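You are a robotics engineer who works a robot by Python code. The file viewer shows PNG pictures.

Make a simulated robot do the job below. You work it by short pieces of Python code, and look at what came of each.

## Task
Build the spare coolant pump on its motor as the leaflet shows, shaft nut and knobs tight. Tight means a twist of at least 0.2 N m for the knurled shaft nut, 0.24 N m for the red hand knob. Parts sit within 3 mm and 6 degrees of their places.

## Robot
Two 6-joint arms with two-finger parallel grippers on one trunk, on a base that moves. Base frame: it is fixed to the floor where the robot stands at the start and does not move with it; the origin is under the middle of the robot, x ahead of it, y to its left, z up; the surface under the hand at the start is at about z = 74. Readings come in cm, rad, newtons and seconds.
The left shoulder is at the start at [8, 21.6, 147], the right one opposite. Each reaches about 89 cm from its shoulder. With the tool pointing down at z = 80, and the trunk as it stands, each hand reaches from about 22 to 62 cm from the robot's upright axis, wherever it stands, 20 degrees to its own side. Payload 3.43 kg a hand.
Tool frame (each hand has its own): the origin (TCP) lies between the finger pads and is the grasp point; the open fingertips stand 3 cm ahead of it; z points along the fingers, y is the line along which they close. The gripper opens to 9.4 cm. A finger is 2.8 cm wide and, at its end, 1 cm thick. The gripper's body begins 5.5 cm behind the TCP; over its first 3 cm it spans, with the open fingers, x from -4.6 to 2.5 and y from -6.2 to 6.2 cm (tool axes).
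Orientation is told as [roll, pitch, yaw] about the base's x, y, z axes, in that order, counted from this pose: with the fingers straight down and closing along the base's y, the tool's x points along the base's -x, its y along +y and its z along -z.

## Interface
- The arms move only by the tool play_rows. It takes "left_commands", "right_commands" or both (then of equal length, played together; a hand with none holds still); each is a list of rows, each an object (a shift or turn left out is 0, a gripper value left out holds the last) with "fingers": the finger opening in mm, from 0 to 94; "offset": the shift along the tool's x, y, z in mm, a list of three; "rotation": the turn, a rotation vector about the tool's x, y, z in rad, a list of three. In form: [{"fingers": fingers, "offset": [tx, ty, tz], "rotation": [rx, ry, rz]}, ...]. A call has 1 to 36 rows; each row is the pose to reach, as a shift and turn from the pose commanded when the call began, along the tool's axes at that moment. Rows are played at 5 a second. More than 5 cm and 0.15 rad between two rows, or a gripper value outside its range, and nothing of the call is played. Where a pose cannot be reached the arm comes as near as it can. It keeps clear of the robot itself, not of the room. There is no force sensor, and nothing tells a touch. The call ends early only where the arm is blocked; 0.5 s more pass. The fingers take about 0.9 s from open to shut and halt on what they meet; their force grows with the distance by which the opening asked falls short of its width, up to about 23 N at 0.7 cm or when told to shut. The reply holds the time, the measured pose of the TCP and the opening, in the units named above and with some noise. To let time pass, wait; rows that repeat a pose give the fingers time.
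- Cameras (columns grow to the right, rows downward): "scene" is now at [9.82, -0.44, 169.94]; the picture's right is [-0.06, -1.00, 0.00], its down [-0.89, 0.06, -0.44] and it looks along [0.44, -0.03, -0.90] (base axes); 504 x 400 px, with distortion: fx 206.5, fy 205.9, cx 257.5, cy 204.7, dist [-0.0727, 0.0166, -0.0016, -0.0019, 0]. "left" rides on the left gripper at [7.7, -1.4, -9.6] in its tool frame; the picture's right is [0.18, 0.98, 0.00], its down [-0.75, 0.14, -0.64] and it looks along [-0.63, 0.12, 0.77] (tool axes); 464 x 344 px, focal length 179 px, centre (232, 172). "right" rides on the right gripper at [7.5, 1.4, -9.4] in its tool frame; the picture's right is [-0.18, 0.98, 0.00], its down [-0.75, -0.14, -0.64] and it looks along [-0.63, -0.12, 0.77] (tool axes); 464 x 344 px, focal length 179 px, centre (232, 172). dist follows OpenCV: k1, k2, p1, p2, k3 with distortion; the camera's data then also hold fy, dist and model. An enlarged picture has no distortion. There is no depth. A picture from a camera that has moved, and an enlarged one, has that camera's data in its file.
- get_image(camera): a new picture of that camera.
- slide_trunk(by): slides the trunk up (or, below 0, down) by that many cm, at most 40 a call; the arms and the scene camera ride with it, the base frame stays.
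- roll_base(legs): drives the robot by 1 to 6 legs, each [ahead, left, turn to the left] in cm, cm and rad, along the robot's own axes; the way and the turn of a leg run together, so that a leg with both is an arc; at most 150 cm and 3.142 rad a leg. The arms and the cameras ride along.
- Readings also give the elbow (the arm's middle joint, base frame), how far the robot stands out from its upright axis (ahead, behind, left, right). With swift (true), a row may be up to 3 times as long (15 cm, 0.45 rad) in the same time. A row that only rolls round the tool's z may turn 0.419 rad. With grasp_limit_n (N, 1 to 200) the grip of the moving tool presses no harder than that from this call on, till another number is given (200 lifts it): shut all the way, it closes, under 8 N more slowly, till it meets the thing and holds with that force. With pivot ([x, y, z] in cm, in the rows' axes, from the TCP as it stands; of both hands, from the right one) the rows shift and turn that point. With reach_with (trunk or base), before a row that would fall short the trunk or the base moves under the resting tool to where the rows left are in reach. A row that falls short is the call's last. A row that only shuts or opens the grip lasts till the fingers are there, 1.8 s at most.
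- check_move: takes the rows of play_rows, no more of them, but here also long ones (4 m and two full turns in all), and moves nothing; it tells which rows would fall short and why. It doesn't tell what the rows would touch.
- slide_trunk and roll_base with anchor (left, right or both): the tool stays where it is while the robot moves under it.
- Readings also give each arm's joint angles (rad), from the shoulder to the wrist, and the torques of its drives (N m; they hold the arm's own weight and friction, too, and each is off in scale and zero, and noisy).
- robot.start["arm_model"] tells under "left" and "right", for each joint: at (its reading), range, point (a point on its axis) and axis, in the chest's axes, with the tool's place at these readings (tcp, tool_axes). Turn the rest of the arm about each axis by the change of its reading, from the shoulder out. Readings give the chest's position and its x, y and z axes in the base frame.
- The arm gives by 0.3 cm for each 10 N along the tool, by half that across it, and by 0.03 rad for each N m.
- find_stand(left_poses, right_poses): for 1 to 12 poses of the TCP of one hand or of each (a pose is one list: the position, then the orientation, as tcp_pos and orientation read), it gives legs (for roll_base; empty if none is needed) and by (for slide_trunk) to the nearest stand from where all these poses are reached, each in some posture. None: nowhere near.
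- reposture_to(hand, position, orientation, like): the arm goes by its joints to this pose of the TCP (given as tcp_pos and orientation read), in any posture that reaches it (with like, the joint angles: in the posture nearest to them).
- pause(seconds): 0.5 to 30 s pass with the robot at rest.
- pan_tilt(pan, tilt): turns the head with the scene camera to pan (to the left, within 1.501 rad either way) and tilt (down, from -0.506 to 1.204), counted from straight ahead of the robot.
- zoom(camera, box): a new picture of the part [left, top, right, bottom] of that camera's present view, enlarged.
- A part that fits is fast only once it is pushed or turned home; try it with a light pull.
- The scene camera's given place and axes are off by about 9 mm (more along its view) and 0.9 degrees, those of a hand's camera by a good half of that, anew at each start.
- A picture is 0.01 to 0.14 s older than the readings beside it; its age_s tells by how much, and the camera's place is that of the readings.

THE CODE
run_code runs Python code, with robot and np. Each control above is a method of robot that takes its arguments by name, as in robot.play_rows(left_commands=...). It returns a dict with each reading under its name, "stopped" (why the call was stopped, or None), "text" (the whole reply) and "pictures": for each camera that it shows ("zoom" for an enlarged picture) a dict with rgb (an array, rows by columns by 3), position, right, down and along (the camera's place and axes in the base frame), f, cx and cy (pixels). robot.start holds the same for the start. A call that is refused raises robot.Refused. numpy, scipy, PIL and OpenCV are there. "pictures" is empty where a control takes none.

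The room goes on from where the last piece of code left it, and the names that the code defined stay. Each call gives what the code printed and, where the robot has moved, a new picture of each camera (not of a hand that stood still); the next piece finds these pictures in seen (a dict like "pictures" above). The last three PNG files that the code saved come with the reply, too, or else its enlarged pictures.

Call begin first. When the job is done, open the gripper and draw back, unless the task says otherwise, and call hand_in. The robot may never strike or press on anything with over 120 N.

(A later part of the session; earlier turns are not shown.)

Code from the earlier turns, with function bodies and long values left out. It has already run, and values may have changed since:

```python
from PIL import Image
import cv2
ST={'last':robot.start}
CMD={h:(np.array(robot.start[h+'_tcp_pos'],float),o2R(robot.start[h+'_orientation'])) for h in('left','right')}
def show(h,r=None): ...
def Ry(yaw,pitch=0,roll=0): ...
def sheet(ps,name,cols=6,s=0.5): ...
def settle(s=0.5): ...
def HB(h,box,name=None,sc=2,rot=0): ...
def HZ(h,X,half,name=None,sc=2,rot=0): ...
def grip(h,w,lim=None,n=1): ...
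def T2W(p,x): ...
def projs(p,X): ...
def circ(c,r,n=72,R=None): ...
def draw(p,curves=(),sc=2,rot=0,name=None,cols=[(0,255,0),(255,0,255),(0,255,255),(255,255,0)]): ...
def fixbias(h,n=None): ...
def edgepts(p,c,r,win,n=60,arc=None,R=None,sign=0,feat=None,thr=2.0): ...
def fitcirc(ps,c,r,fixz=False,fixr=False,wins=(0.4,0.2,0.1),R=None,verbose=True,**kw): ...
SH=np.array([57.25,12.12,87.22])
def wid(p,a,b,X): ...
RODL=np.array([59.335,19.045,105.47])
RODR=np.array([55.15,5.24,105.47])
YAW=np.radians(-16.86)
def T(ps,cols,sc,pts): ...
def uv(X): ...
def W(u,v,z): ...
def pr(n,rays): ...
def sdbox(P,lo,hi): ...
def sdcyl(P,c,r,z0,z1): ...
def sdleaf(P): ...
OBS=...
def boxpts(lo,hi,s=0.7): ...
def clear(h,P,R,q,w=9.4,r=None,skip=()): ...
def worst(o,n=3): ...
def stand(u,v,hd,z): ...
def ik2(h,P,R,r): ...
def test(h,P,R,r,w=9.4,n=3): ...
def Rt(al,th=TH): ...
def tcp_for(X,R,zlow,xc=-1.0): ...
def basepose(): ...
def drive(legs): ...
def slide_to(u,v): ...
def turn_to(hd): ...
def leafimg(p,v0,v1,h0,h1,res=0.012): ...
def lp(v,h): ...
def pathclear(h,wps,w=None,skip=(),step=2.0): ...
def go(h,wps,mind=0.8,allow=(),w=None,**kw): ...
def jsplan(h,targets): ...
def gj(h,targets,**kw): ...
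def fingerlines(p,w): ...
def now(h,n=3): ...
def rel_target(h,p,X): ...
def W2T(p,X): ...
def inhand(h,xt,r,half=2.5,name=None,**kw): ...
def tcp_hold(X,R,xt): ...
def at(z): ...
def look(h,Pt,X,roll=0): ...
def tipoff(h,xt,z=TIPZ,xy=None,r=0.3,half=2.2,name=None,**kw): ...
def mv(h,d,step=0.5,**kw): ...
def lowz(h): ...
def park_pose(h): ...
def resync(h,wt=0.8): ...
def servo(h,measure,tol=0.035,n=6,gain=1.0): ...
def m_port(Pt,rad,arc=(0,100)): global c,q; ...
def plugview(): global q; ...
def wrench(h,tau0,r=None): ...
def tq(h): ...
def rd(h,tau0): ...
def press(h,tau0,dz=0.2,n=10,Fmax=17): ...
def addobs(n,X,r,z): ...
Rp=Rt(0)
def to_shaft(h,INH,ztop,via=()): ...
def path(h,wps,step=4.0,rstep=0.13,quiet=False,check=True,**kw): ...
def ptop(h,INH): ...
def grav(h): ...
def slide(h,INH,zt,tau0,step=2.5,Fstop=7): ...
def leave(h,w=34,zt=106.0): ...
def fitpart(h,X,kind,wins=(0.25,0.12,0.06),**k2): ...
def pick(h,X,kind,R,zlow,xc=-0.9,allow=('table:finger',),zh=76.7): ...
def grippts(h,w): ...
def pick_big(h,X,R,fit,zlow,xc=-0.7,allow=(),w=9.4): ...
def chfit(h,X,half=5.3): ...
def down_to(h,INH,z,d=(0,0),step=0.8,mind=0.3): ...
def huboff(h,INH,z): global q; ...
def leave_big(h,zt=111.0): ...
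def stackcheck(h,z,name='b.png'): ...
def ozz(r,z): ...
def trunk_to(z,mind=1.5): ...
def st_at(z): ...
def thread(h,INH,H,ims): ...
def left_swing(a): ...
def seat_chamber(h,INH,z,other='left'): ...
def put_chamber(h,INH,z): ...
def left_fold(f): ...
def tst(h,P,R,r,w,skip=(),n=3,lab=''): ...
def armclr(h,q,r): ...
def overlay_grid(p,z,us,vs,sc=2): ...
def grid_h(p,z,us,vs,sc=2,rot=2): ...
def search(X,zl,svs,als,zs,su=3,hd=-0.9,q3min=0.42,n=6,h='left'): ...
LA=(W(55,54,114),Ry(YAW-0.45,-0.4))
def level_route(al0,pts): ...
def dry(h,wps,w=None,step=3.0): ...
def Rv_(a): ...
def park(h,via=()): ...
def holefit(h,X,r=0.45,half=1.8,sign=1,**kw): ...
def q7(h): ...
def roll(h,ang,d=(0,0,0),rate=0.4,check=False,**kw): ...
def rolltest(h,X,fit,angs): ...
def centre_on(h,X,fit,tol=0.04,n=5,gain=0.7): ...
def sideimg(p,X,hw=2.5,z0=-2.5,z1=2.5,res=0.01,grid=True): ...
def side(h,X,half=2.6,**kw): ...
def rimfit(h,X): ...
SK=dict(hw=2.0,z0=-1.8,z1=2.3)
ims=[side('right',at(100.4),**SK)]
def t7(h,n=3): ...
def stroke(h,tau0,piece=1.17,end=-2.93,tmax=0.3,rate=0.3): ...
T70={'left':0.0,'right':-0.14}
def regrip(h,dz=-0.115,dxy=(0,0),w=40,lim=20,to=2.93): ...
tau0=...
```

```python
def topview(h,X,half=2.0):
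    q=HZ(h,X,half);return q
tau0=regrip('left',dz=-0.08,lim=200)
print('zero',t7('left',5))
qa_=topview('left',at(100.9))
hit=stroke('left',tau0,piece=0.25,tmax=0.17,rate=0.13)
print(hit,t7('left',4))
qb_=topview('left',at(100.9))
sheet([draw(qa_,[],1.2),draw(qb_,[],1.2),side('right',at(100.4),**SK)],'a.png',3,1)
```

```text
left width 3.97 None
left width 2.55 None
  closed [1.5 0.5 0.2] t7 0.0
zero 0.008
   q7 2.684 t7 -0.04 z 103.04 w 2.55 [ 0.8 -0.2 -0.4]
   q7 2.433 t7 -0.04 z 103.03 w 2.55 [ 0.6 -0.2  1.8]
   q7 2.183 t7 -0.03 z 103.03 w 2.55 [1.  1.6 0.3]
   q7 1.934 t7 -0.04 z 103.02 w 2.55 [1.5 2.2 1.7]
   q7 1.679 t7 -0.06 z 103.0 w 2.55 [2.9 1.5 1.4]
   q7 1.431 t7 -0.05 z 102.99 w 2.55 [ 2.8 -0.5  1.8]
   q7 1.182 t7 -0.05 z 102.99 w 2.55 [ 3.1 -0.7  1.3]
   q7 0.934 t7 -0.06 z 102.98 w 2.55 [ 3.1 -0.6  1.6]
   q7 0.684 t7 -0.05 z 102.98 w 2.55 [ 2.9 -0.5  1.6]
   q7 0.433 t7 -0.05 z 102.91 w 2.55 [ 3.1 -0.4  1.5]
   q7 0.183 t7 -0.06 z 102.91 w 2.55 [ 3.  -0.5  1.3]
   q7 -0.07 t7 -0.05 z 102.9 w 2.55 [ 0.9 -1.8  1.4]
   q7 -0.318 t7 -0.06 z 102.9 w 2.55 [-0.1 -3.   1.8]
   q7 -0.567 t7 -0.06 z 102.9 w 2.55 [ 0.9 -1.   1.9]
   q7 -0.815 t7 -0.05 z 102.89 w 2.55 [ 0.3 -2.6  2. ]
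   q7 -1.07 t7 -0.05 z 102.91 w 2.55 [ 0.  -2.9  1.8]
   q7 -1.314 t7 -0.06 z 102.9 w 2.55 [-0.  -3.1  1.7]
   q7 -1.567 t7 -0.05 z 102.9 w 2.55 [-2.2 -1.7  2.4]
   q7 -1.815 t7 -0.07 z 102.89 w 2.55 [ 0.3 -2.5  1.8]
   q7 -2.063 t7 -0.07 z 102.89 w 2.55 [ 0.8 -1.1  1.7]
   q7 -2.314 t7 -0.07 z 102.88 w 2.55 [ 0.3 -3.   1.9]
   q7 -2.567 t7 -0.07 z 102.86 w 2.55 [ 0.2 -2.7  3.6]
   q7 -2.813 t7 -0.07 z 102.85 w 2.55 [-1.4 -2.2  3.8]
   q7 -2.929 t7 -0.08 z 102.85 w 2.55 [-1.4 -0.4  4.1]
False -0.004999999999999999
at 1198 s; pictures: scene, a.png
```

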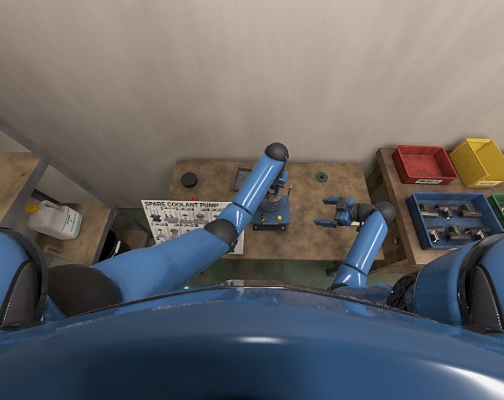

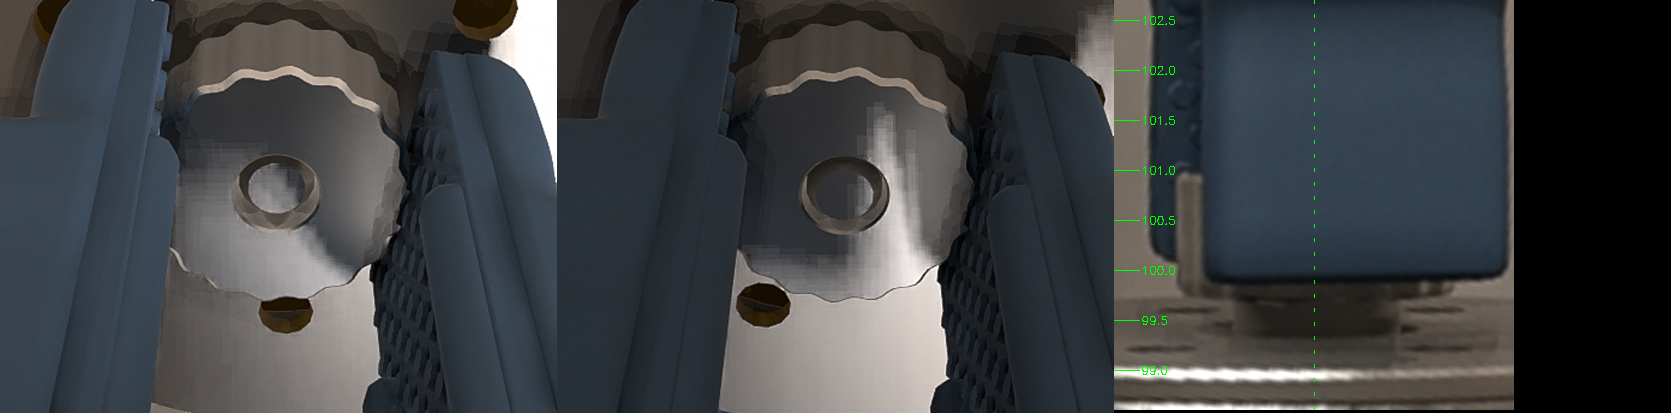

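```python
tau0=regrip('left',dz=-0.1,dxy=(-0.01,0.02),lim=200)
qa_=topview('left',at(100.9))
hit=stroke('left',tau0,piece=0.2,tmax=0.17,rate=0.1)
print(hit,t7('left',4))
qb_=topview('left',at(100.9))
sheet([draw(qa_,[],1.2),draw(qb_,[],1.2),side('right',at(100.4),**SK)],'a.png',3,1)
```

```text
left width 4.08 None
left width 2.76 None
  closed [ 0.4 -0.   0. ] t7 0.01
   q7 2.733 t7 -0.06 z 102.84 w 2.76 [ 0.7 -0.5  1.6]
   q7 2.532 t7 -0.09 z 102.84 w 2.76 [ 1.2 -0.6  3.7]
   q7 2.334 t7 -0.01 z 102.83 w 2.76 [-1.9  0.7  7.3]
   q7 2.133 t7 -0.07 z 102.83 w 2.76 [-1.   0.1  9.4]
   q7 1.934 t7 -0.09 z 102.83 w 2.76 [-0.5  0.1 10. ]
   q7 1.735 t7 -0.07 z 102.83 w 2.76 [-1.1 -0.   8. ]
   q7 1.538 t7 -0.09 z 102.84 w 2.76 [-0.6 -0.4  9.2]
   q7 1.335 t7 -0.09 z 102.84 w 2.76 [-0.8 -0.3  7.6]
   q7 1.134 t7 -0.1 z 102.84 w 2.76 [-0.9 -0.2  7.1]
   q7 0.937 t7 -0.1 z 102.83 w 2.76 [-1.1 -0.1  7.1]
   q7 0.735 t7 -0.09 z 102.91 w 2.71 [-0.5 -0.5  3.9]
   q7 0.536 t7 -0.1 z 102.98 w 2.59 [ 0.4 -0.3  3.9]
   q7 0.337 t7 -0.1 z 102.98 w 2.58 [ 0.8 -0.3  4.8]
   q7 0.138 t7 -0.12 z 102.98 w 2.58 [-1.3  0.   4.4]
   q7 -0.066 t7 -0.09 z 102.97 w 2.58 [-1.9  0.1  1.3]
   q7 -0.258 t7 -0.12 z 102.97 w 2.58 [-2.2  0.4  3.5]
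   q7 -0.457 t7 -0.33 z 103.14 w 2.66 [-2.7 -1.5  3.9]
True -0.3275
at 1221 s; pictures: scene, left, a.png
```

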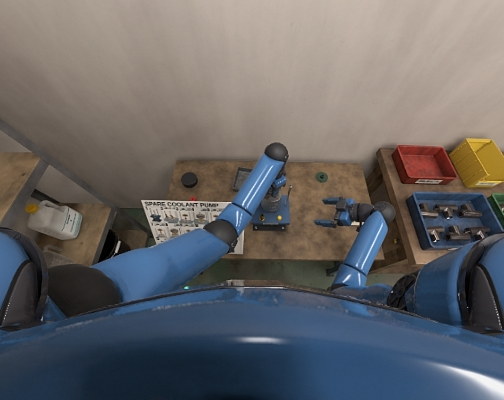

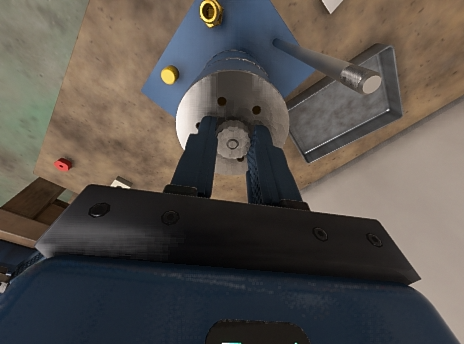

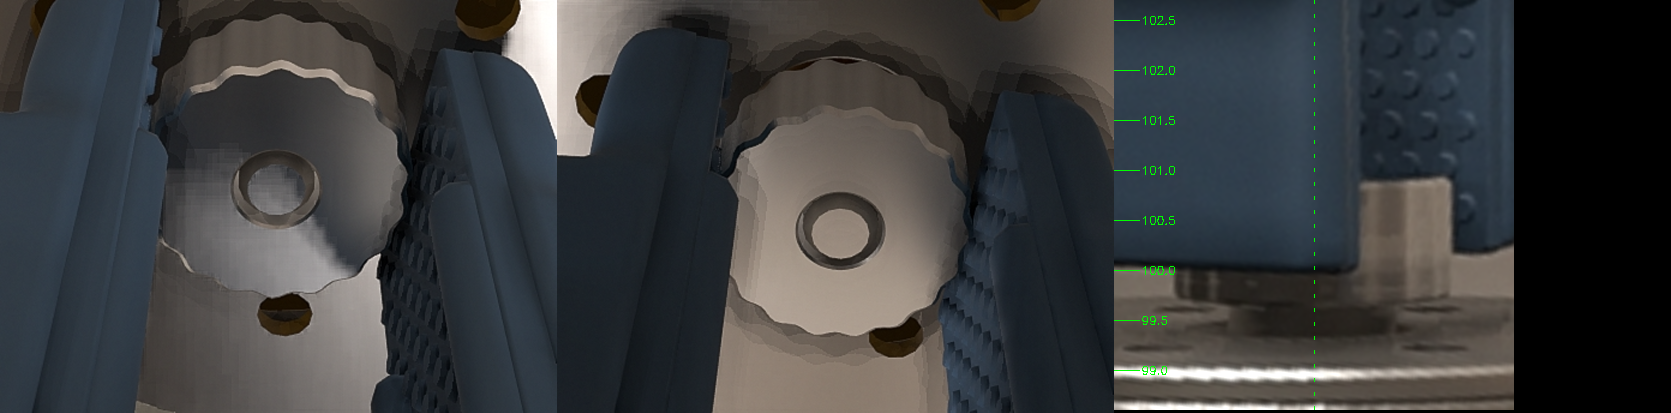

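```python
for i in range(5):
    roll('left',0.04,rate=0.04);t=t7('left',3);print(q7('left'),round(t,3),ST['last']['left_gripper_width'],ST['last']['left_tcp_pos'],wrench('left',tau0))
    if t<-0.42: break
qc_=topview('left',at(100.9))
sheet([draw(qb_,[],1.4),draw(qc_,[],1.4)],'a.png',3,1)
```

```text
-0.496 -0.283 2.7 [57.32, 12.19, 103.14] [-0.2 -2.8  4.1]
-0.543 -0.24 2.71 [57.18, 12.18, 103.15] [1.2 0.  4.4]
-0.583 -0.253 2.72 [57.17, 12.19, 103.16] [-0.2 -0.6 -1.2]
-0.62 -0.247 2.73 [57.17, 12.2, 103.16] [-2.9  0.3 -1.2]
-0.656 -0.207 2.77 [57.36, 12.24, 103.01] [-3.  -0.9 -1.5]
at 1229 s; pictures: scene, left, a.png
```

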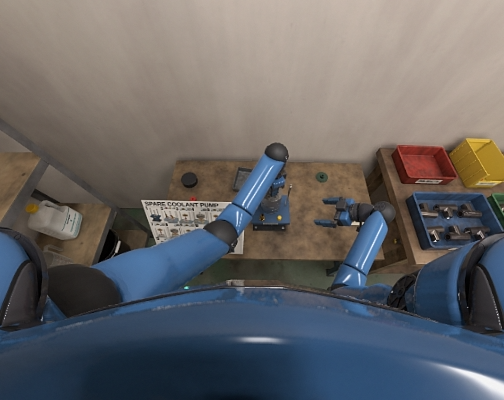

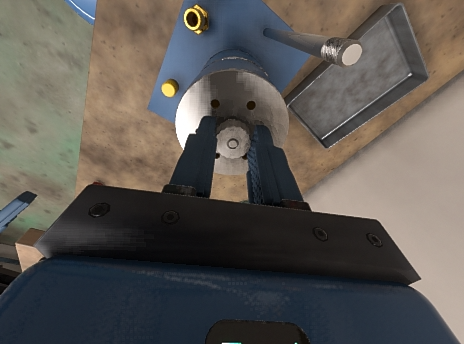

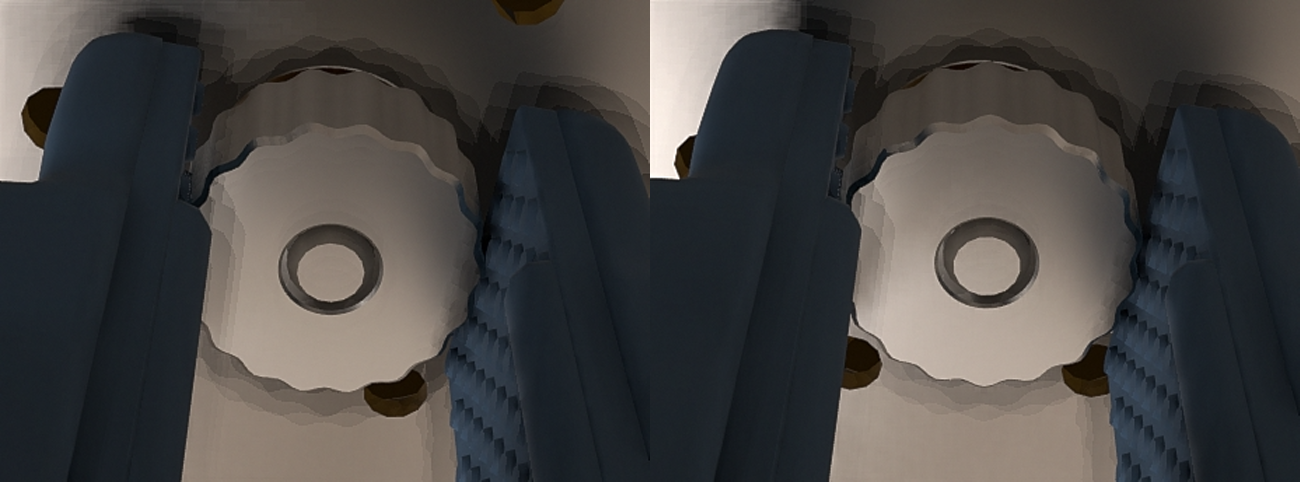

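```python
grip('left',40);mv('left',[0,0,-0.12],0.1)
L=[]
for i in range(4): roll('left',0.04,rate=0.04);a=tq('left')[6];settle();L.append((a,tq('left')[6]))
print('free steps',L)
roll('left',q7('left')-1.0,rate=0.4);settle();tau0=tq('left');grip('left',0,lim=200);settle();show('left')
for i in range(26):
    roll('left',0.04,rate=0.04);a=tq('left')[6];settle();print(q7('left'),a,tq('left')[6],ST['last']['left_gripper_width'],ST['last']['left_tcp_pos'][2],wrench('left',tau0))
qc_=topview('left',at(100.9))
sheet([draw(qc_,[],1.2),side('right',at(100.4),**SK)],'a.png',3,1)
```

```text
left width 4.04 None
free steps [(np.float64(0.02), np.float64(0.01)), (np.float64(-0.04), np.float64(0.02)), (np.float64(0.0), np.float64(0.03)), (np.float64(0.04), np.float64(0.01))]
left width 2.74 None
left t 1239.0 pos [57.38, 12.18, 102.83] ori [0.002, -0.003, 0.177] w 2.73 q [-0.538, 0.552, 0.0, 1.197, -0.003, -1.749, 1.002] tq [0.2, 19.01, -0.71, 6.7, 0.08, 0.29, 0.0] stop None
0.969 -0.27 -0.26 2.75 102.82 [-2.1  0.1 -0.8]
0.927 -0.24 -0.22 2.72 102.82 [ 0.2 -0.2 -0.6]
0.888 -0.22 -0.19 2.75 102.82 [-0.2 -0.4 -0.5]
0.85 -0.19 -0.18 2.75 102.81 [ 0.  -0.5 -0.5]
0.805 -0.14 -0.17 2.75 102.81 [-0.  -0.9 -0.5]
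0.768 -0.12 -0.13 2.73 102.81 [ 0.9 -1.1 -0.9]
0.726 -0.11 -0.11 2.72 102.81 [-0.1 -0.4 -0.6]
0.684 -0.09 -0.05 2.7 102.8 [ 0.2 -0.5 -0.5]
0.641 -0.04 -0.04 2.69 102.8 [0.9 1.9 2. ]
0.606 0.02 -0.03 2.68 102.8 [-1.8  0.3 -0.9]
0.562 0.02 0.06 2.62 102.81 [-1.2 -0.  -1. ]
0.522 -0.02 0.02 2.58 102.81 [ 2.2 -0.8 -0.5]
0.485 -0.19 -0.17 2.55 102.81 [ 0.5 -0.4 -0.5]
0.45 -0.4 -0.38 2.55 102.91 [-0.3 -0.4 -0.4]
0.414 -0.39 -0.43 2.56 102.91 [-0.3 -1.1 -0.3]
0.372 -0.4 -0.39 2.62 102.9 [-0.  -1.  -0.6]
0.328 -0.34 -0.34 2.65 102.9 [-2.6  0.2 -0.7]
0.295 -0.32 -0.27 2.68 102.9 [-1.7 -0.  -0.9]
0.25 -0.32 -0.26 2.65 102.86 [ 0.3 -0.9 -0.6]
0.215 -0.29 -0.26 2.72 102.85 [-1.1 -2.5 -0.7]
0.173 -0.26 -0.28 2.75 102.85 [-0.6 -0.9 -0.5]
0.133 -0.24 -0.24 2.74 102.85 [-0.1 -0.2 -0.4]
0.087 -0.19 -0.18 2.76 102.79 [-0.1 -0.1 -0.4]
0.049 -0.21 -0.17 2.79 102.78 [ 0.  -0.  -0.5]
0.01 -0.17 -0.1 2.79 102.78 [-1.7  0.3  1.8]
-0.031 -0.12 -0.08 2.74 102.78 [ 0.3 -0.4 -0.4]
at 1267 s; pictures: scene, left, a.png
```

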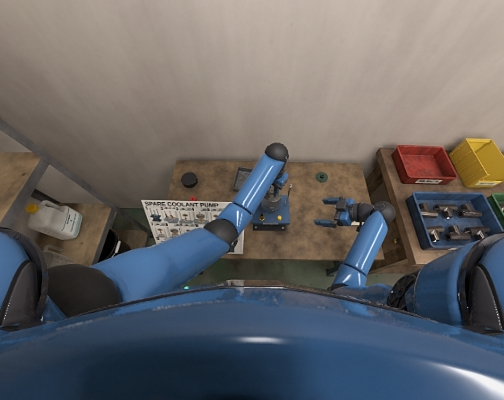

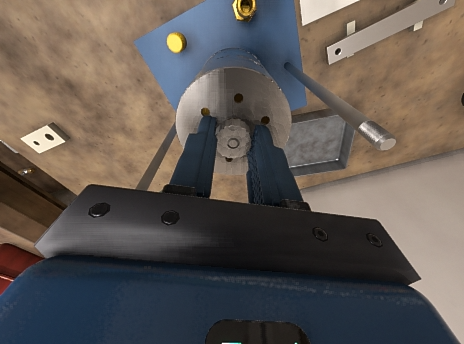

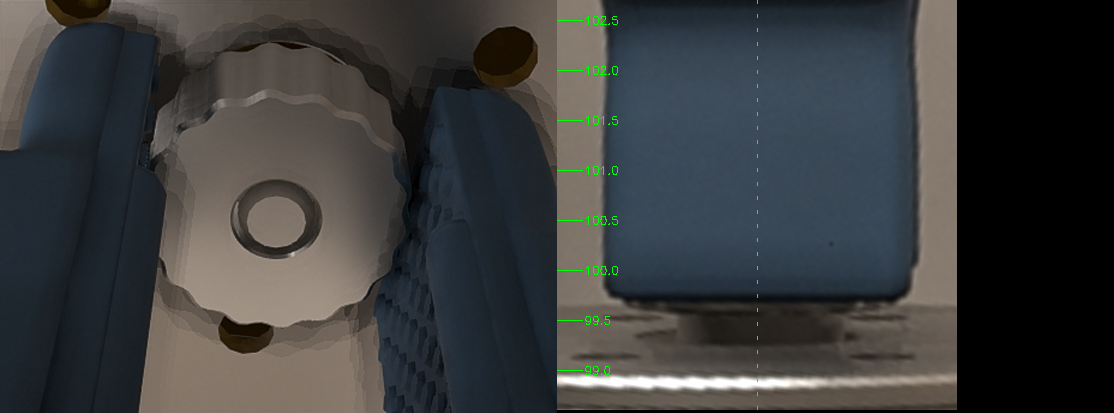

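```python
grip('left',45);roll('left',q7('left')-0.5,rate=0.3)
go('left',[(CMD['left'][0]+[0,0,4.5],None)],step=1.0,mind=0.3,quiet=True);settle()
OBS['nut']=lambda P:sdcyl(P,uv(SH),1.4,99.2,101.0)
sheet([side('right',at(99.5),half=6,hw=6,z0=-5,z1=5,res=0.018),draw(HZ('left',at(100.5),4.8),[],1.6)],'a.png',2,1)
park('left',[(W(44,28.2,108.5),Ry(YAW-0.3,-0.15)),(W(41,38,111),Ry(YAW-0.4,-0.35))]);park('right')
fixbias('left',1);fixbias('right',1)
```

```text
left width 4.54 None
clear [('shaft:finger', 1.75), ('stack:finger', 2.11), ('rodR:finger', 2.96)]
clear [('rodR:finger', 3.14), ('nut:finger', 3.46), ('shaft:finger', 3.72)]
clear [('rodR:finger', 12.74), ('stack:finger', 14.46), ('plate:finger', 15.21)]
bias left 1 [-0.1228  0.2071  0.21    0.0036 -0.0042  0.005 ] [0. 0. 0. 0. 0. 0.]
bias right 1 [-0.0738 -0.0389 -0.03   -0.0032 -0.0011  0.0008] [0. 0. 0. 0. 0. 0.]
at 1277 s; pictures: scene, right, left, a.png
```

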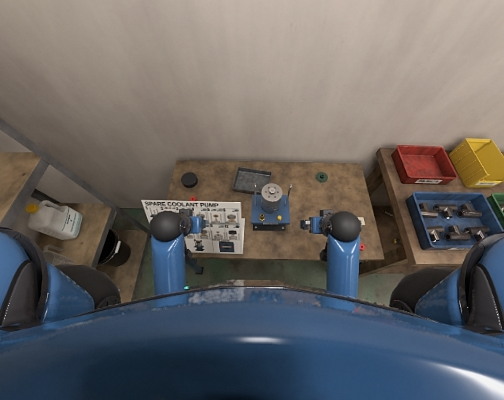

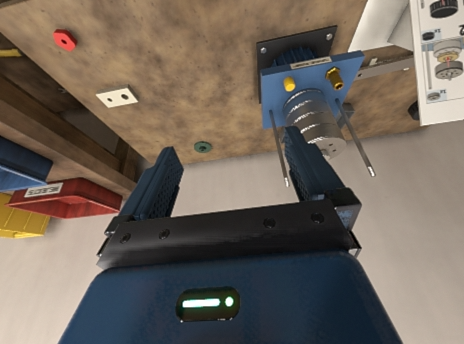

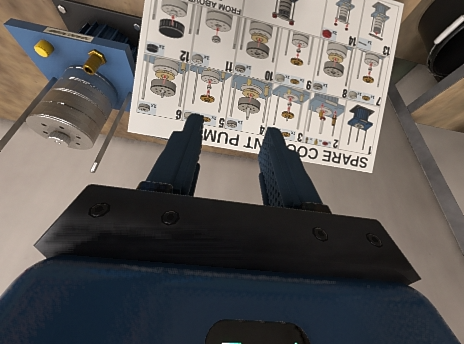

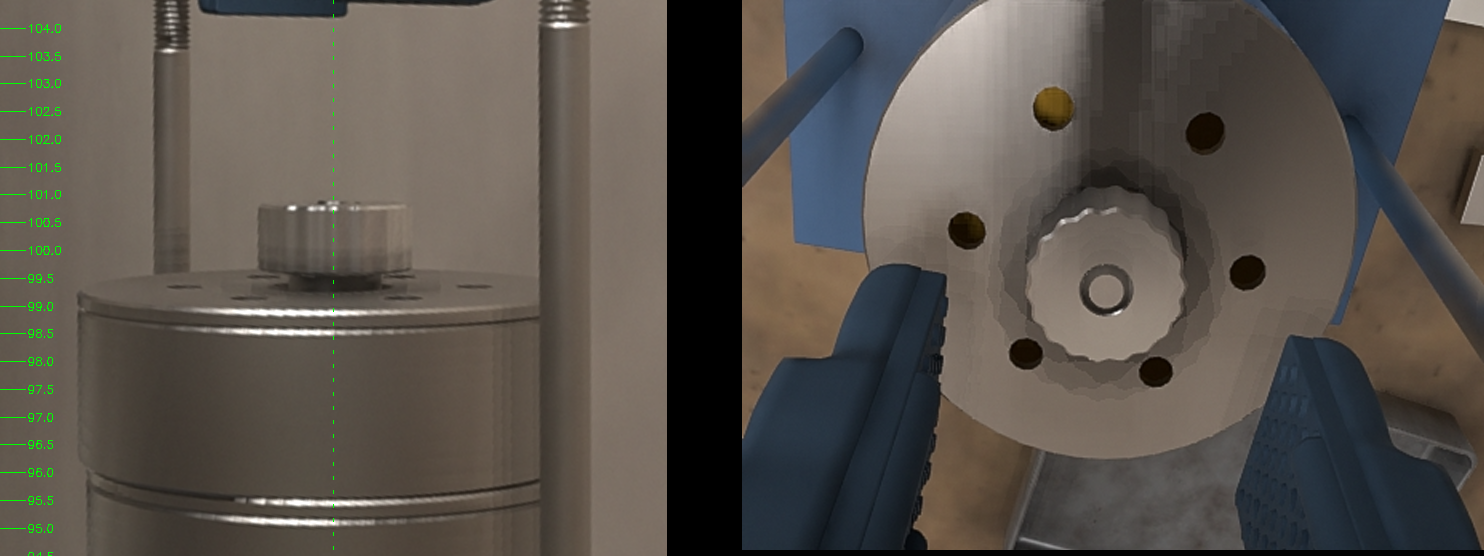

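```python
slide_to(2.0,60); turn_to(-0.9)
for h in CMD: resync(h);print(now(h))
b=basepose();BS=(*uv(b[:2])[:2],b[2]-YAW);print(BS)
Pv=W(33,9,110);RvL=look('right',Pv,W(50,48,111));RvS=look('right',Pv,W(51,28,101))
gj('right',[(Pv,RvL)],mind=3,quiet=True)
CAP=W(72.2,73.3,77.7)
search(CAP,75.8,(BS[1],),range(-180,180,15),np.arange(134,150.5,1.0),su=BS[0],hd=BS[2],n=12)
grip('left',94)
gj('left',[LA,(W(66,66,104),Ry(YAW,-0.1)),(W(68,72,93),Ry(YAW,0.1))],mind=2.5,step=3.5);settle();fixbias('left',1)
pc1=HZ('left',CAP,6.0,'a.png',2,2)
```

```text
left meas-cmd [ 0.11  0.25 -0.1 ] [-0.0014 -0.0017  0.0016]
right meas-cmd [0.37 0.3  0.01] [0.0053 0.0016 0.0009]
base [19.28  57.07  -0.279] [ 1.9  60.21  0.  ] 0.015 None
left meas-cmd [ 0.03  0.11 -0.08] [-0.0009 -0.0004  0.    ]
right meas-cmd [ 0.45  0.1  -0.01] [ 0.0036 -0.0035 -0.    ]
base [19.51 57.   -1.18] [ 2.14 60.21  0.  ] -0.886 None
[('leaflet:finger', 7.63), ('rodL:finger', 13.16), ('leaflet:hand', 14.97)]
[('stack:finger', 34.44), ('plate:finger', 35.09), ('plug:finger', 35.57)]
(np.float64(2.14), np.float64(60.21), np.float64(-0.885737488113756))
clear [('rodR:finger', 16.36), ('plate:finger', 18.97), ('stack:finger', 19.6)]
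   (5.6, np.float64(60.21), 141.0, 105, array([ 0.789,  0.631,  0.   ,  0.492, -0.5  , -1.352, -1.044]))
   (4.7, np.float64(60.21), 144.0, 90, array([ 0.776,  0.567,  0.   ,  0.499, -0.565, -1.191, -1.213]))
   (4.5, np.float64(60.21), 135.0, -120, array([ 1.16 ,  0.732,  0.   ,  0.512,  0.357, -1.632,  0.724]))
   (4.5, np.float64(60.21), 138.0, -105, array([ 1.193,  0.673,  0.   ,  0.52 ,  0.436, -1.502,  0.903]))
   (4.2, np.float64(60.21), 137.0, 120, array([ 0.814,  0.657,  0.   ,  0.587, -0.427, -1.558, -0.901]))
   (3.8, np.float64(60.21), 140.0, 105, array([ 0.789,  0.588,  0.   ,  0.607, -0.494, -1.416, -1.08 ]))
   (3.8, np.float64(60.21), 141.0, -90, array([ 1.217,  0.606,  0.   ,  0.539,  0.504, -1.36 ,  1.078]))
   (3.6, np.float64(60.21), 149.0, 60, array([ 0.796,  0.444,  0.   ,  0.525, -0.652, -0.845, -1.593]))
   (3.5, np.float64(60.21), 134.0, 135, array([ 0.848,  0.716,  0.   ,  0.578, -0.349, -1.687, -0.719]))
   (3.2, np.float64(60.21), 143.0, 90, array([ 0.776,  0.522,  0.   ,  0.619, -0.55 , -1.255, -1.255]))
   (3.2, np.float64(60.21), 147.0, -60, array([ 1.225,  0.496,  0.   ,  0.512,  0.623, -1.001,  1.413]))
   (3.0, np.float64(60.21), 144.0, -75, array([ 1.228,  0.542,  0.   ,  0.546,  0.565, -1.195,  1.249]))
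left width 9.4 None
clear [('leaflet:finger', 7.22), ('leaflet:arm', 7.72), ('rodL:finger', 9.79)]
left t 1293.6 pos [86.08, 49.13, 92.93] ori [0.0, 0.1, -0.292] w 9.4 q [0.981, 0.312, 0.0, 1.262, -0.009, -1.672, -0.091] tq [0.05, 13.52, -0.67, 5.86, 0.02, -0.22, 0.03] stop None
bias left 1 [ 0.1204 -0.0529 -0.07   -0.     -0.      0.0023] [0. 0. 0. 0. 0. 0.]
at 1294 s; pictures: scene, right, left, a.png
```

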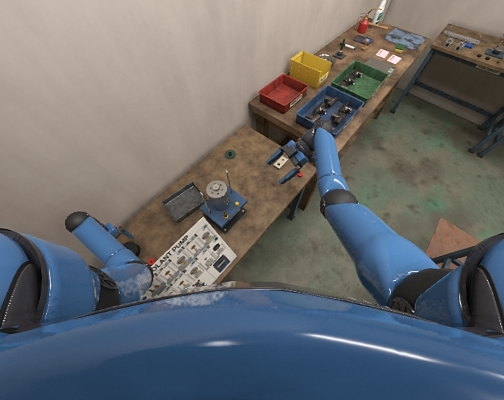

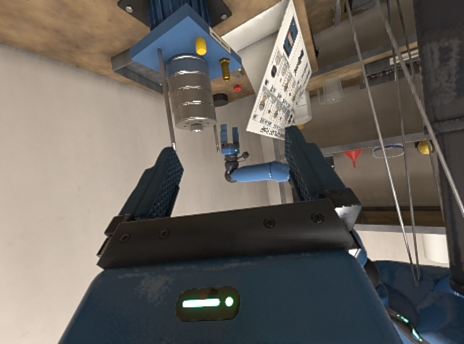

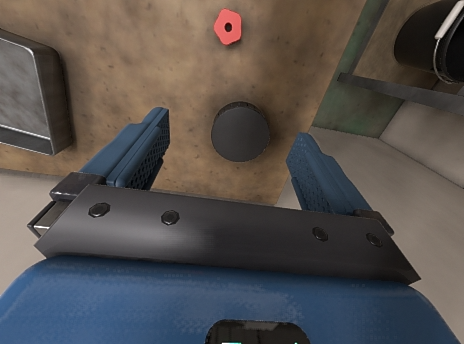

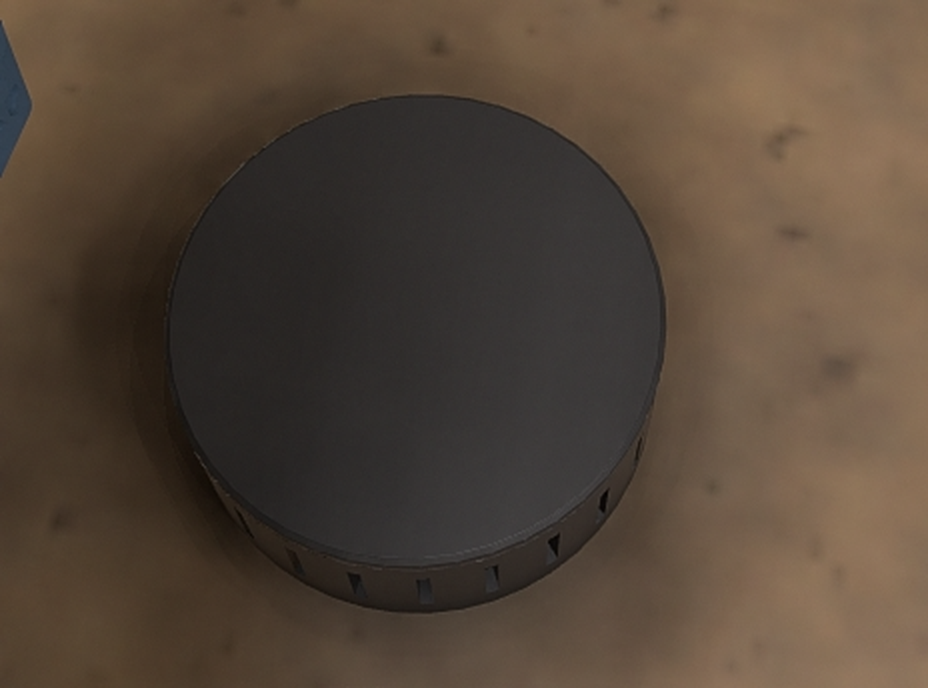

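```python
Rc=Rt(np.radians(105))
gj('left',[(tcp_for(CAP,Rc,88,-0.7),Rc)],mind=2.5,step=3);settle();fixbias('left',1)
pc2=HZ('left',CAP,5.5)
c,r=fitcirc([pc2],CAP,4.5,fixz=True,wins=(0.6,0.3,0.15,0.08),sign=1,feat=[1,0,-0.6])
c1,r1=fitcirc([pc1],c,4.5,fixz=True,wins=(0.6,0.3,0.15,0.08),sign=1,feat=[1,0,-0.6],arc=(95,180))
c3,r3_=fitcirc([pc1,pc2],c,4.5,wins=(0.3,0.15,0.08),sign=0)
def unwrap(p,c,r,z0,z1,a0=0,a1=360,res=0.25):
    a=np.radians(np.arange(a0,a1,res));z=np.arange(z1,z0,-0.02)
    X=np.stack([c[0]+r*np.cos(a)[None]+0*z[:,None],c[1]+r*np.sin(a)[None]+0*z[:,None],z[:,None]+0*a[None]],-1)
    u=projs(p,X.reshape(-1,3)).reshape(len(z),len(a),2)
    return cv2.remap(p['rgb'],(u[...,0]-.5).astype(np.float32),(u[...,1]-.5).astype(np.float32),cv2.INTER_CUBIC)
U=unwrap(pc1,c3,4.5,73.5,78.5,100,220,0.125);U=np.clip(U.astype(float)*2,0,255).astype(np.uint8)
for a_ in range(100,220,10): cv2.putText(U,str(a_),((a_-100)*8,12),0,0.4,(0,255,0),1);cv2.line(U,((a_-100)*8,0),((a_-100)*8,25),(0,255,0),1)
Image.fromarray(U).save('b.png')
sheet([draw(pc1,[circ(c3,r3_),circ([c3[0],c3[1],74],4.5)],1.4,2),draw(pc2,[circ(c3,r3_)],1.4)],'a.png',2,1)
```

```text
clear [('leaflet:arm', 7.85), ('wall:hand', 8.55), ('wall:finger', 8.93)]
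left t 1296.7 pos [90.2, 48.45, 91.36] ori [0.005, 0.523, -1.603] w 9.4 q [0.787, 0.536, 0.0, 0.766, -0.489, -1.51, -1.129] tq [0.32, 17.09, -0.64, 5.44, -0.62, -0.19, 0.03] stop None
bias left 1 [-0.1271  0.1345  0.0619 -0.0007 -0.0043 -0.0022] [0. 0. 0. 0. 0. 0.]
c [91.043 49.994 77.7  ] r 4.423 n 54 mad 0.004 inl 1.0
c [90.999 49.935 77.7  ] r 4.413 n 28 mad 0.004 inl 1.0
c [91.003 49.939 77.678] r 4.418 n 105 mad 0.013 inl 0.83
at 1297 s; pictures: scene, left, b.png, a.png
```

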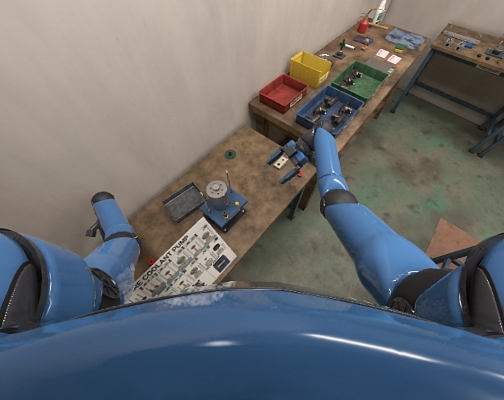

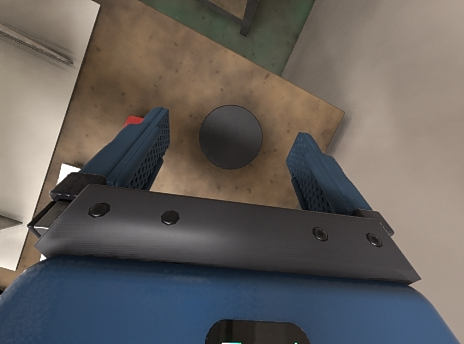

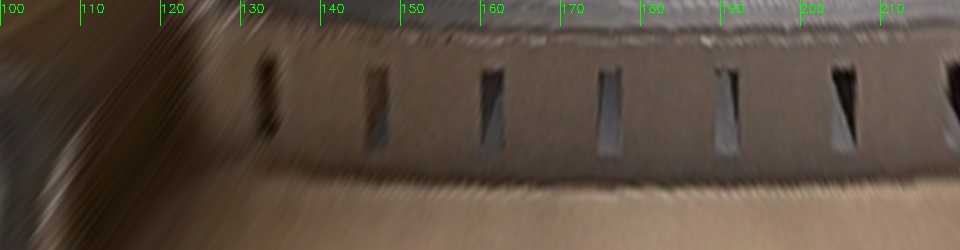

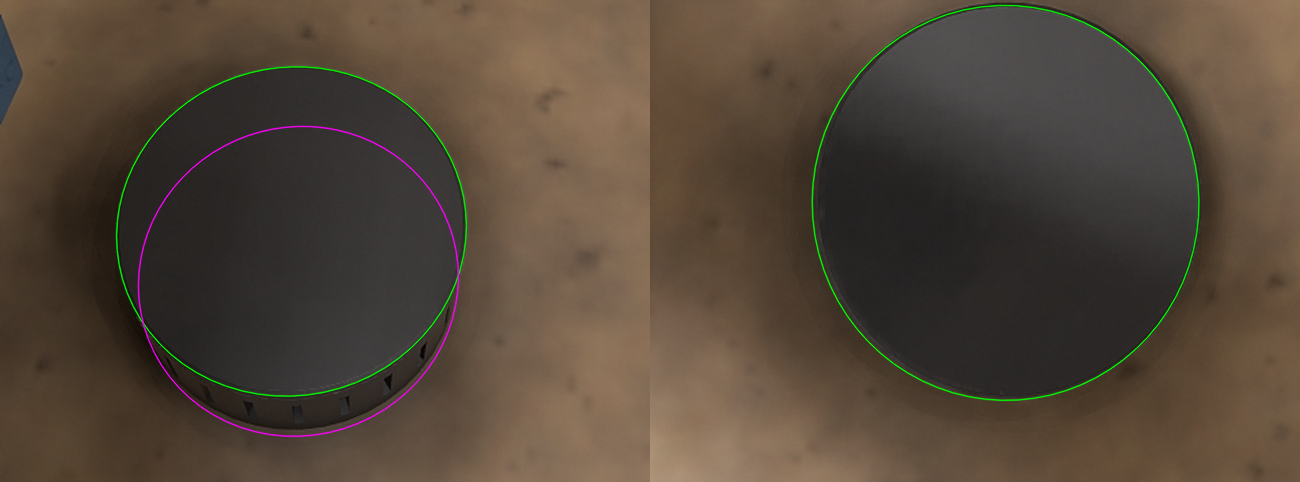

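```python
def capfit(h,X,half=5.6):
    q=HZ(h,X,half)
    c,r=fitcirc([q],X,4.48,fixz=True,wins=(0.35,0.2,0.1,0.06),sign=1,feat=[1,0,-0.6],verbose=False)
    e=edgepts(q,c,r,0.06,sign=1,feat=[1,0,-0.6])
    print('cap',c.round(3),round(r,3),len(e))
    if abs(r-4.48)>0.08 or len(e)<22: draw(q,[circ(c,r)],2,0,'fail.png');raise RuntimeError('bad fit')
    return c,q
CAP=np.array([91.05,49.99,77.2]);OBS.pop('Lcap');addobs('Lcap',CAP,4.5,77.2)
Rc=Rt(np.radians(103.1))
for z in(141,140.5,140):
    for zl in(79.2,75.3): test('left',tcp_for(CAP,Rc,zl,-0.7),Rc,stand(*BS,z),9.4,4)
go('left',[(tcp_for(CAP,Rc,89.6,-0.7),Rc)],step=1.5,quiet=True)
trunk_to(140.7,mind=1.2);settle();print(now('left',4),now('right'))
CAP,q=capfit('left',CAP);draw(q,[circ(CAP,4.5)],2,0,'a.png')
```

```text
[72.84 73.38 82.5 ] [ 0.803  0.532  0.     0.789 -0.497 -1.506 -1.179] 0.0 [('Lcap:finger', 2.01), ('leaflet:arm', 3.48), ('table:finger', 5.2), ('Lknob:finger', 6.46)]
   [72.84 73.38 78.6 ] [ 0.803  0.671  0.     0.395 -0.52  -1.283 -1.053] 0.0 [('Lcap:finger', 0.2), ('table:finger', 1.3), ('Lcap:hand', 5.13), ('Lknob:finger', 5.5)]
   [72.84 73.38 82.5 ] [ 0.803  0.524  0.     0.82  -0.497 -1.526 -1.19 ] 0.0 [('Lcap:finger', 2.01), ('leaflet:arm', 2.94), ('table:finger', 5.2), ('Lknob:finger', 6.46)]
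   [72.84 73.38 78.6 ] [ 0.803  0.636  0.     0.482 -0.513 -1.328 -1.08 ] 0.0 [('Lcap:finger', 0.2), ('table:finger', 1.3), ('Lcap:hand', 5.13), ('leaflet:arm', 5.4)]
   [72.84 73.38 82.5 ] [ 0.803  0.516  0.     0.85  -0.496 -1.545 -1.201] 0.0 [('Lcap:finger', 2.01), ('leaflet:arm', 2.38), ('table:finger', 5.2), ('Lknob:finger', 6.46)]
   [72.84 73.38 78.6 ] [ 0.803  0.612  0.     0.547 -0.508 -1.363 -1.1  ] 0.0 [('Lcap:finger', 0.2), ('table:finger', 1.3), ('leaflet:arm', 4.47), ('Lcap:hand', 5.13)]
clear [('wall:hand', 8.33), ('wall:finger', 8.6), ('wall:arm', 9.12)]
chest [19.32, 57.05, 140.71] [-73.9, 10.1] None
[('Lcap:finger', 2.74), ('leaflet:arm', 3.17), ('table:finger', 5.93), ('Lknob:finger', 6.84)] [('plate:finger', 15.29), ('rodR:finger', 15.92), ('stack:finger', 17.42)]
cap [91.01  50.047 77.2  ] 4.528 60
at 1301 s; pictures: scene, right, left, a.png
```

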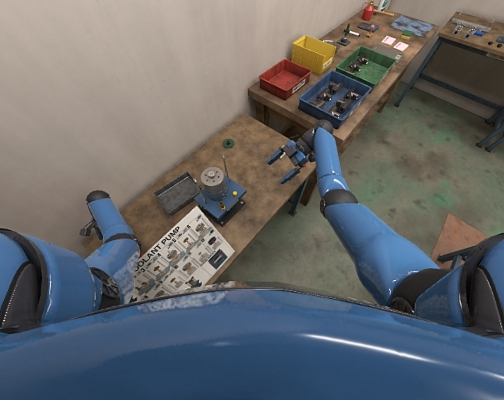

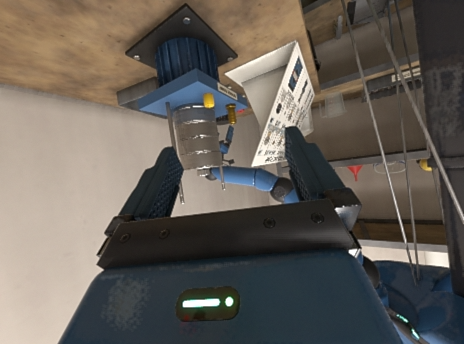

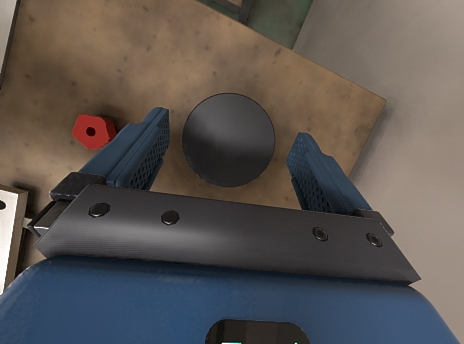

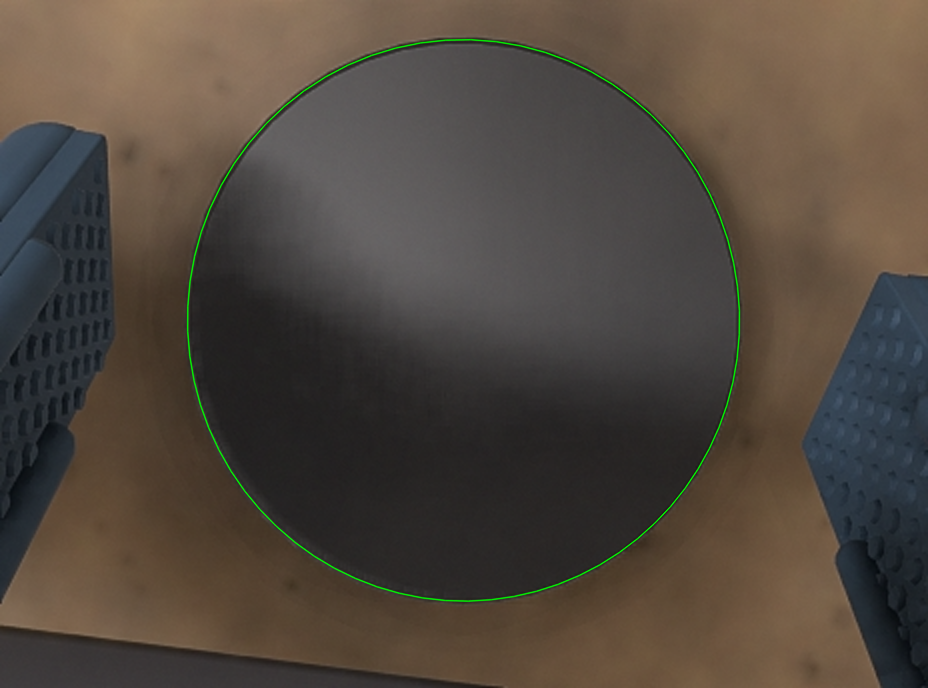

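```python
CAP[2]=77.35
INH=pick_big('left',CAP,Rc,capfit,75.45,allow=('Lcap:finger',));print(INH,now('left',4))
```

```text
cap [90.997 50.047 77.35 ] 4.491 60
clear [('Lcap:finger', 2.16), ('leaflet:arm', 3.21), ('table:finger', 5.35)]
left t 1301.4 pos [90.99, 49.08, 82.6] ori [-0.004, 0.524, -1.639] w 9.4 q [0.806, 0.532, 0.0, 0.805, -0.496, -1.52, -1.19] tq [0.78, 16.74, -0.65, 5.61, -0.67, -0.15, 0.03] stop None
cap [91.048 50.01  77.35 ] 4.484 60
cap [91.069 49.992 77.35 ] 4.486 60
  err [ 0.03 -0.01 -0.9 ] across 0.034
cap [91.01  50.031 77.35 ] 4.494 60
  low 77.39 [-0.1 -0.   0.2] across 0.005
cap [91.088 50.074 77.35 ] 4.48 60
  low 76.97 [ 0.1 -0.  -0.1] across 0.003
cap [91.073 50.012 77.35 ] 4.498 45
  low 75.5 [-0.3 -0.2  0.3] [0.06 0.02 1.65]
left width 9.06 None
cap [91.039 50.026 80.365] 4.471 44
cap [91.046 50.029 80.28 ] 4.501 44
in hand [ 0.075 -0.015  1.662] shift [ 0.017 -0.015  0.01 ] [ 0.3 -0.1  0.7]
[ 0.07525389 -0.01487158  1.66216548] [('Lcap:finger', 1.27), ('leaflet:arm', 3.76), ('table:finger', 4.47), ('Lknob:finger', 6.4)]
at 1313 s; pictures: scene, left, a.png
```

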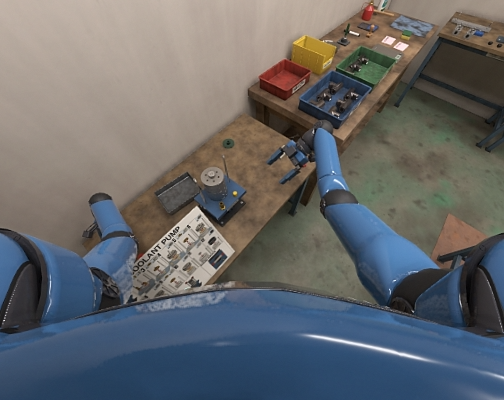

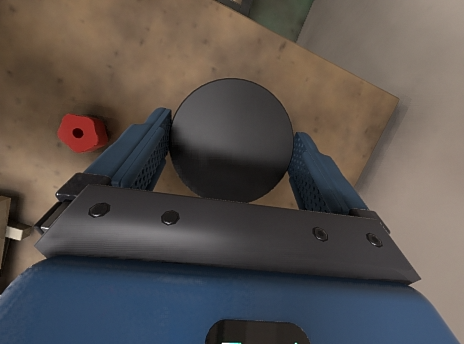

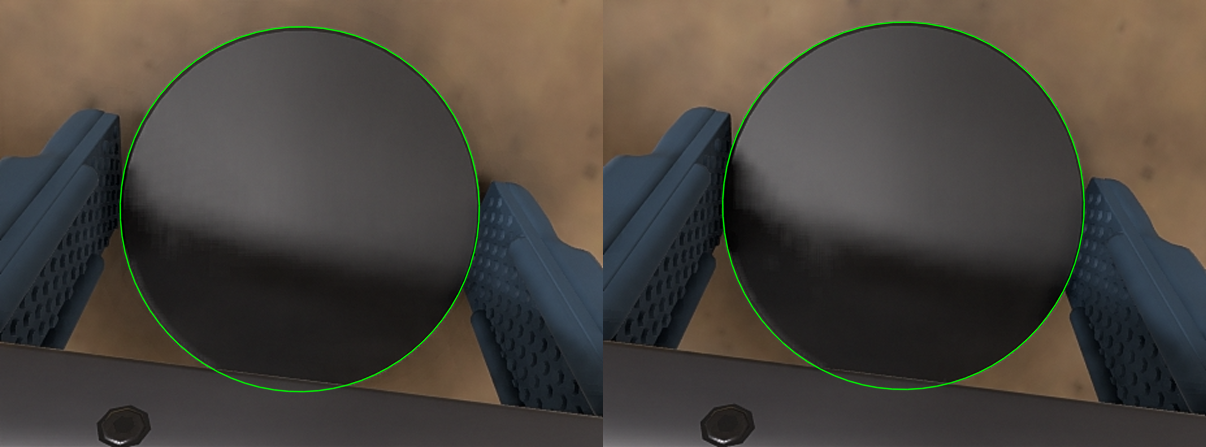

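```python
OBS.pop('Lcap');trunk_to(150.37,mind=1.0);settle()
LEV=[(68,64,94,95),(66,55,98,88),(65,52,105,50),(62,46,112,15),(54,36,113.3,0)]
wps=level_route(103.1,LEV)+[(tcp_hold(at(110.0),Rp,INH),Rp)]
go('left',wps,mind=1.8,step=3,rstep=0.12);settle();fixbias('left',1)
Pv=W(36,12,103);RvS=look('right',Pv,at(101));test('right',Pv,RvS,ST['last'])
gj('right',[(Pv,RvS)],mind=3,quiet=True)
down_to('left',INH,105.3);print(now('left'))
p=HB('left',[0,0,464,344]);i0=draw(p,[circ(RODL,0.4),circ(RODR,0.4),circ(T2W(p,INH),4.5)],1.5)
sheet([i0,side('right',at(101),half=6,hw=6,z0=-4.5,z1=4.5,res=0.018)],'a.png',2,1)
```

```text
chest [19.47, 57.16, 150.36] [-83.5, 0.5] None
clear [('rodR:finger', 2.94), ('rodL:finger', 2.96), ('leaflet:arm', 7.41)]
left t 1321.9 pos [56.3, 12.15, 111.41] ori [-0.003, 0.523, 2.848] w 9.06 q [-0.291, 0.279, 0.0, 1.817, -0.499, -1.845, -2.161] tq [0.39, 13.46, -0.72, 6.5, -0.69, 0.35, 0.03] stop None
bias left 1 [-7.800e-02 -2.357e-01  8.100e-03  2.700e-03 -2.000e-04  2.200e-03] [0. 0. 0. 0. 0. 0.]
   [ 36.  12. 103.] [-0.054  0.519  0.     1.063  0.793 -1.634 -1.618] 0.0 [('rodR:finger', 13.5), ('stack:finger', 15.42), ('plate:finger', 15.84)]
clear [('rodR:finger', 13.5), ('stack:finger', 15.42), ('plate:finger', 15.84)]
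clear [('rodR:finger', 1.02), ('rodL:finger', 1.54), ('nut:finger', 3.8)]
[('rodR:finger', 1.02), ('rodL:finger', 1.54), ('nut:finger', 3.8)]
at 1326 s; pictures: scene, right, left, a.png
```

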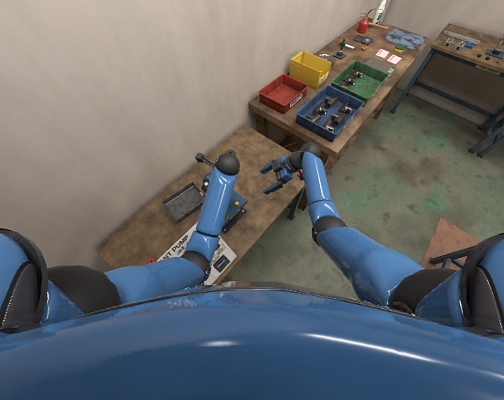

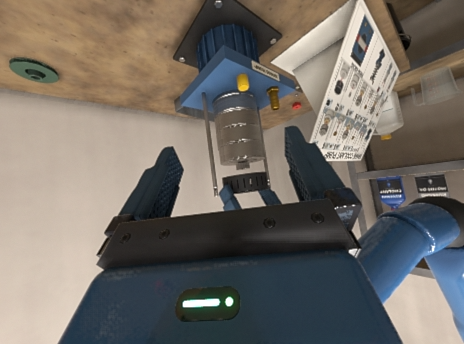

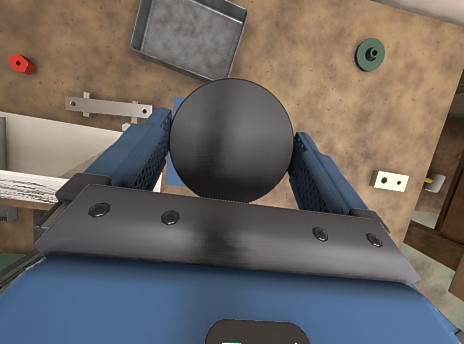

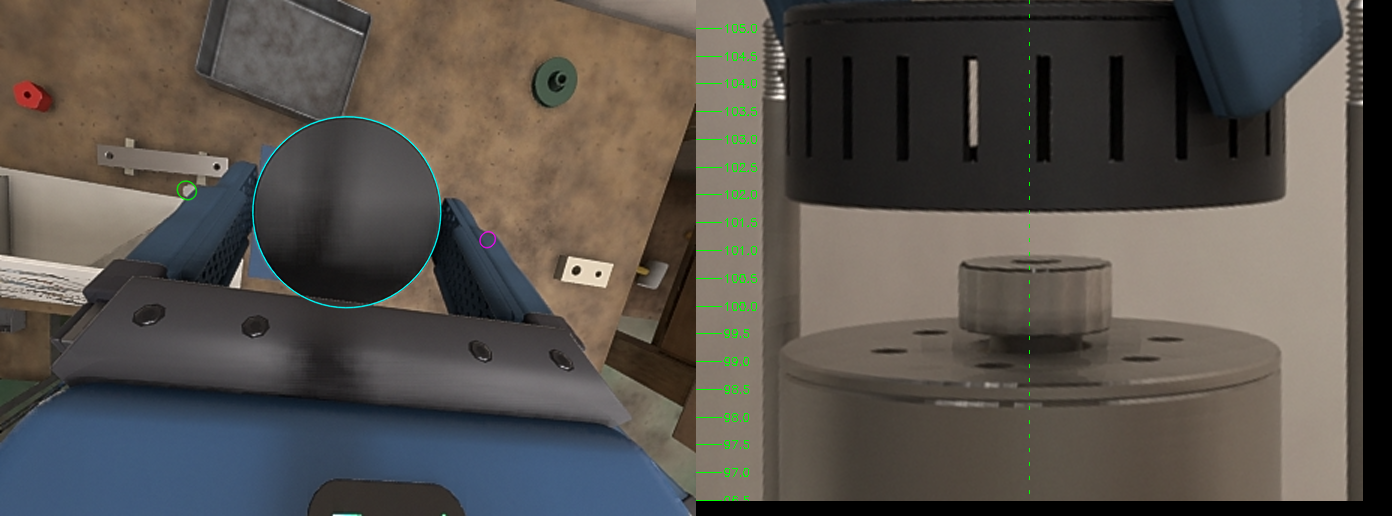

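```python
down_to('left',INH,103.2,(0.03,0.08))
def rodoff(h,INH,ims=None,rods=('L','R')):
    D=[]
    for n in rods:
        X=RODL if n=='L' else RODR
        q=HZ(h,X,1.0)
        c,r=fitcirc([q],X,0.3,fixz=True,fixr=True,wins=(0.25,0.12,0.06),sign=0,verbose=False)
        D.append(c-X+at(0)-T2W(q,INH))
        if ims is not None: ims.append(draw(q,[circ(X,0.3),circ(c,0.3)],1.0))
    D=np.array(D)[:,:2];print('axis - part',D.round(3),D.mean(0).round(3));return D.mean(0)
ims=[]
try: d=rodoff('left',INH,ims)
except Exception as e: print(e)
ims.append(side('right',at(100.5),half=6,hw=5.5,z0=-3,z1=3.5,res=0.018));sheet(ims,'a.png',2,1)
```

```text
clear [('rodR:finger', 0.61), ('rodL:finger', 0.97), ('stack:finger', 2.06)]
axis - part [[-0.025 -0.068]
 [-0.044 -0.032]] [-0.035 -0.05 ]
at 1327 s; pictures: scene, left, a.png
```

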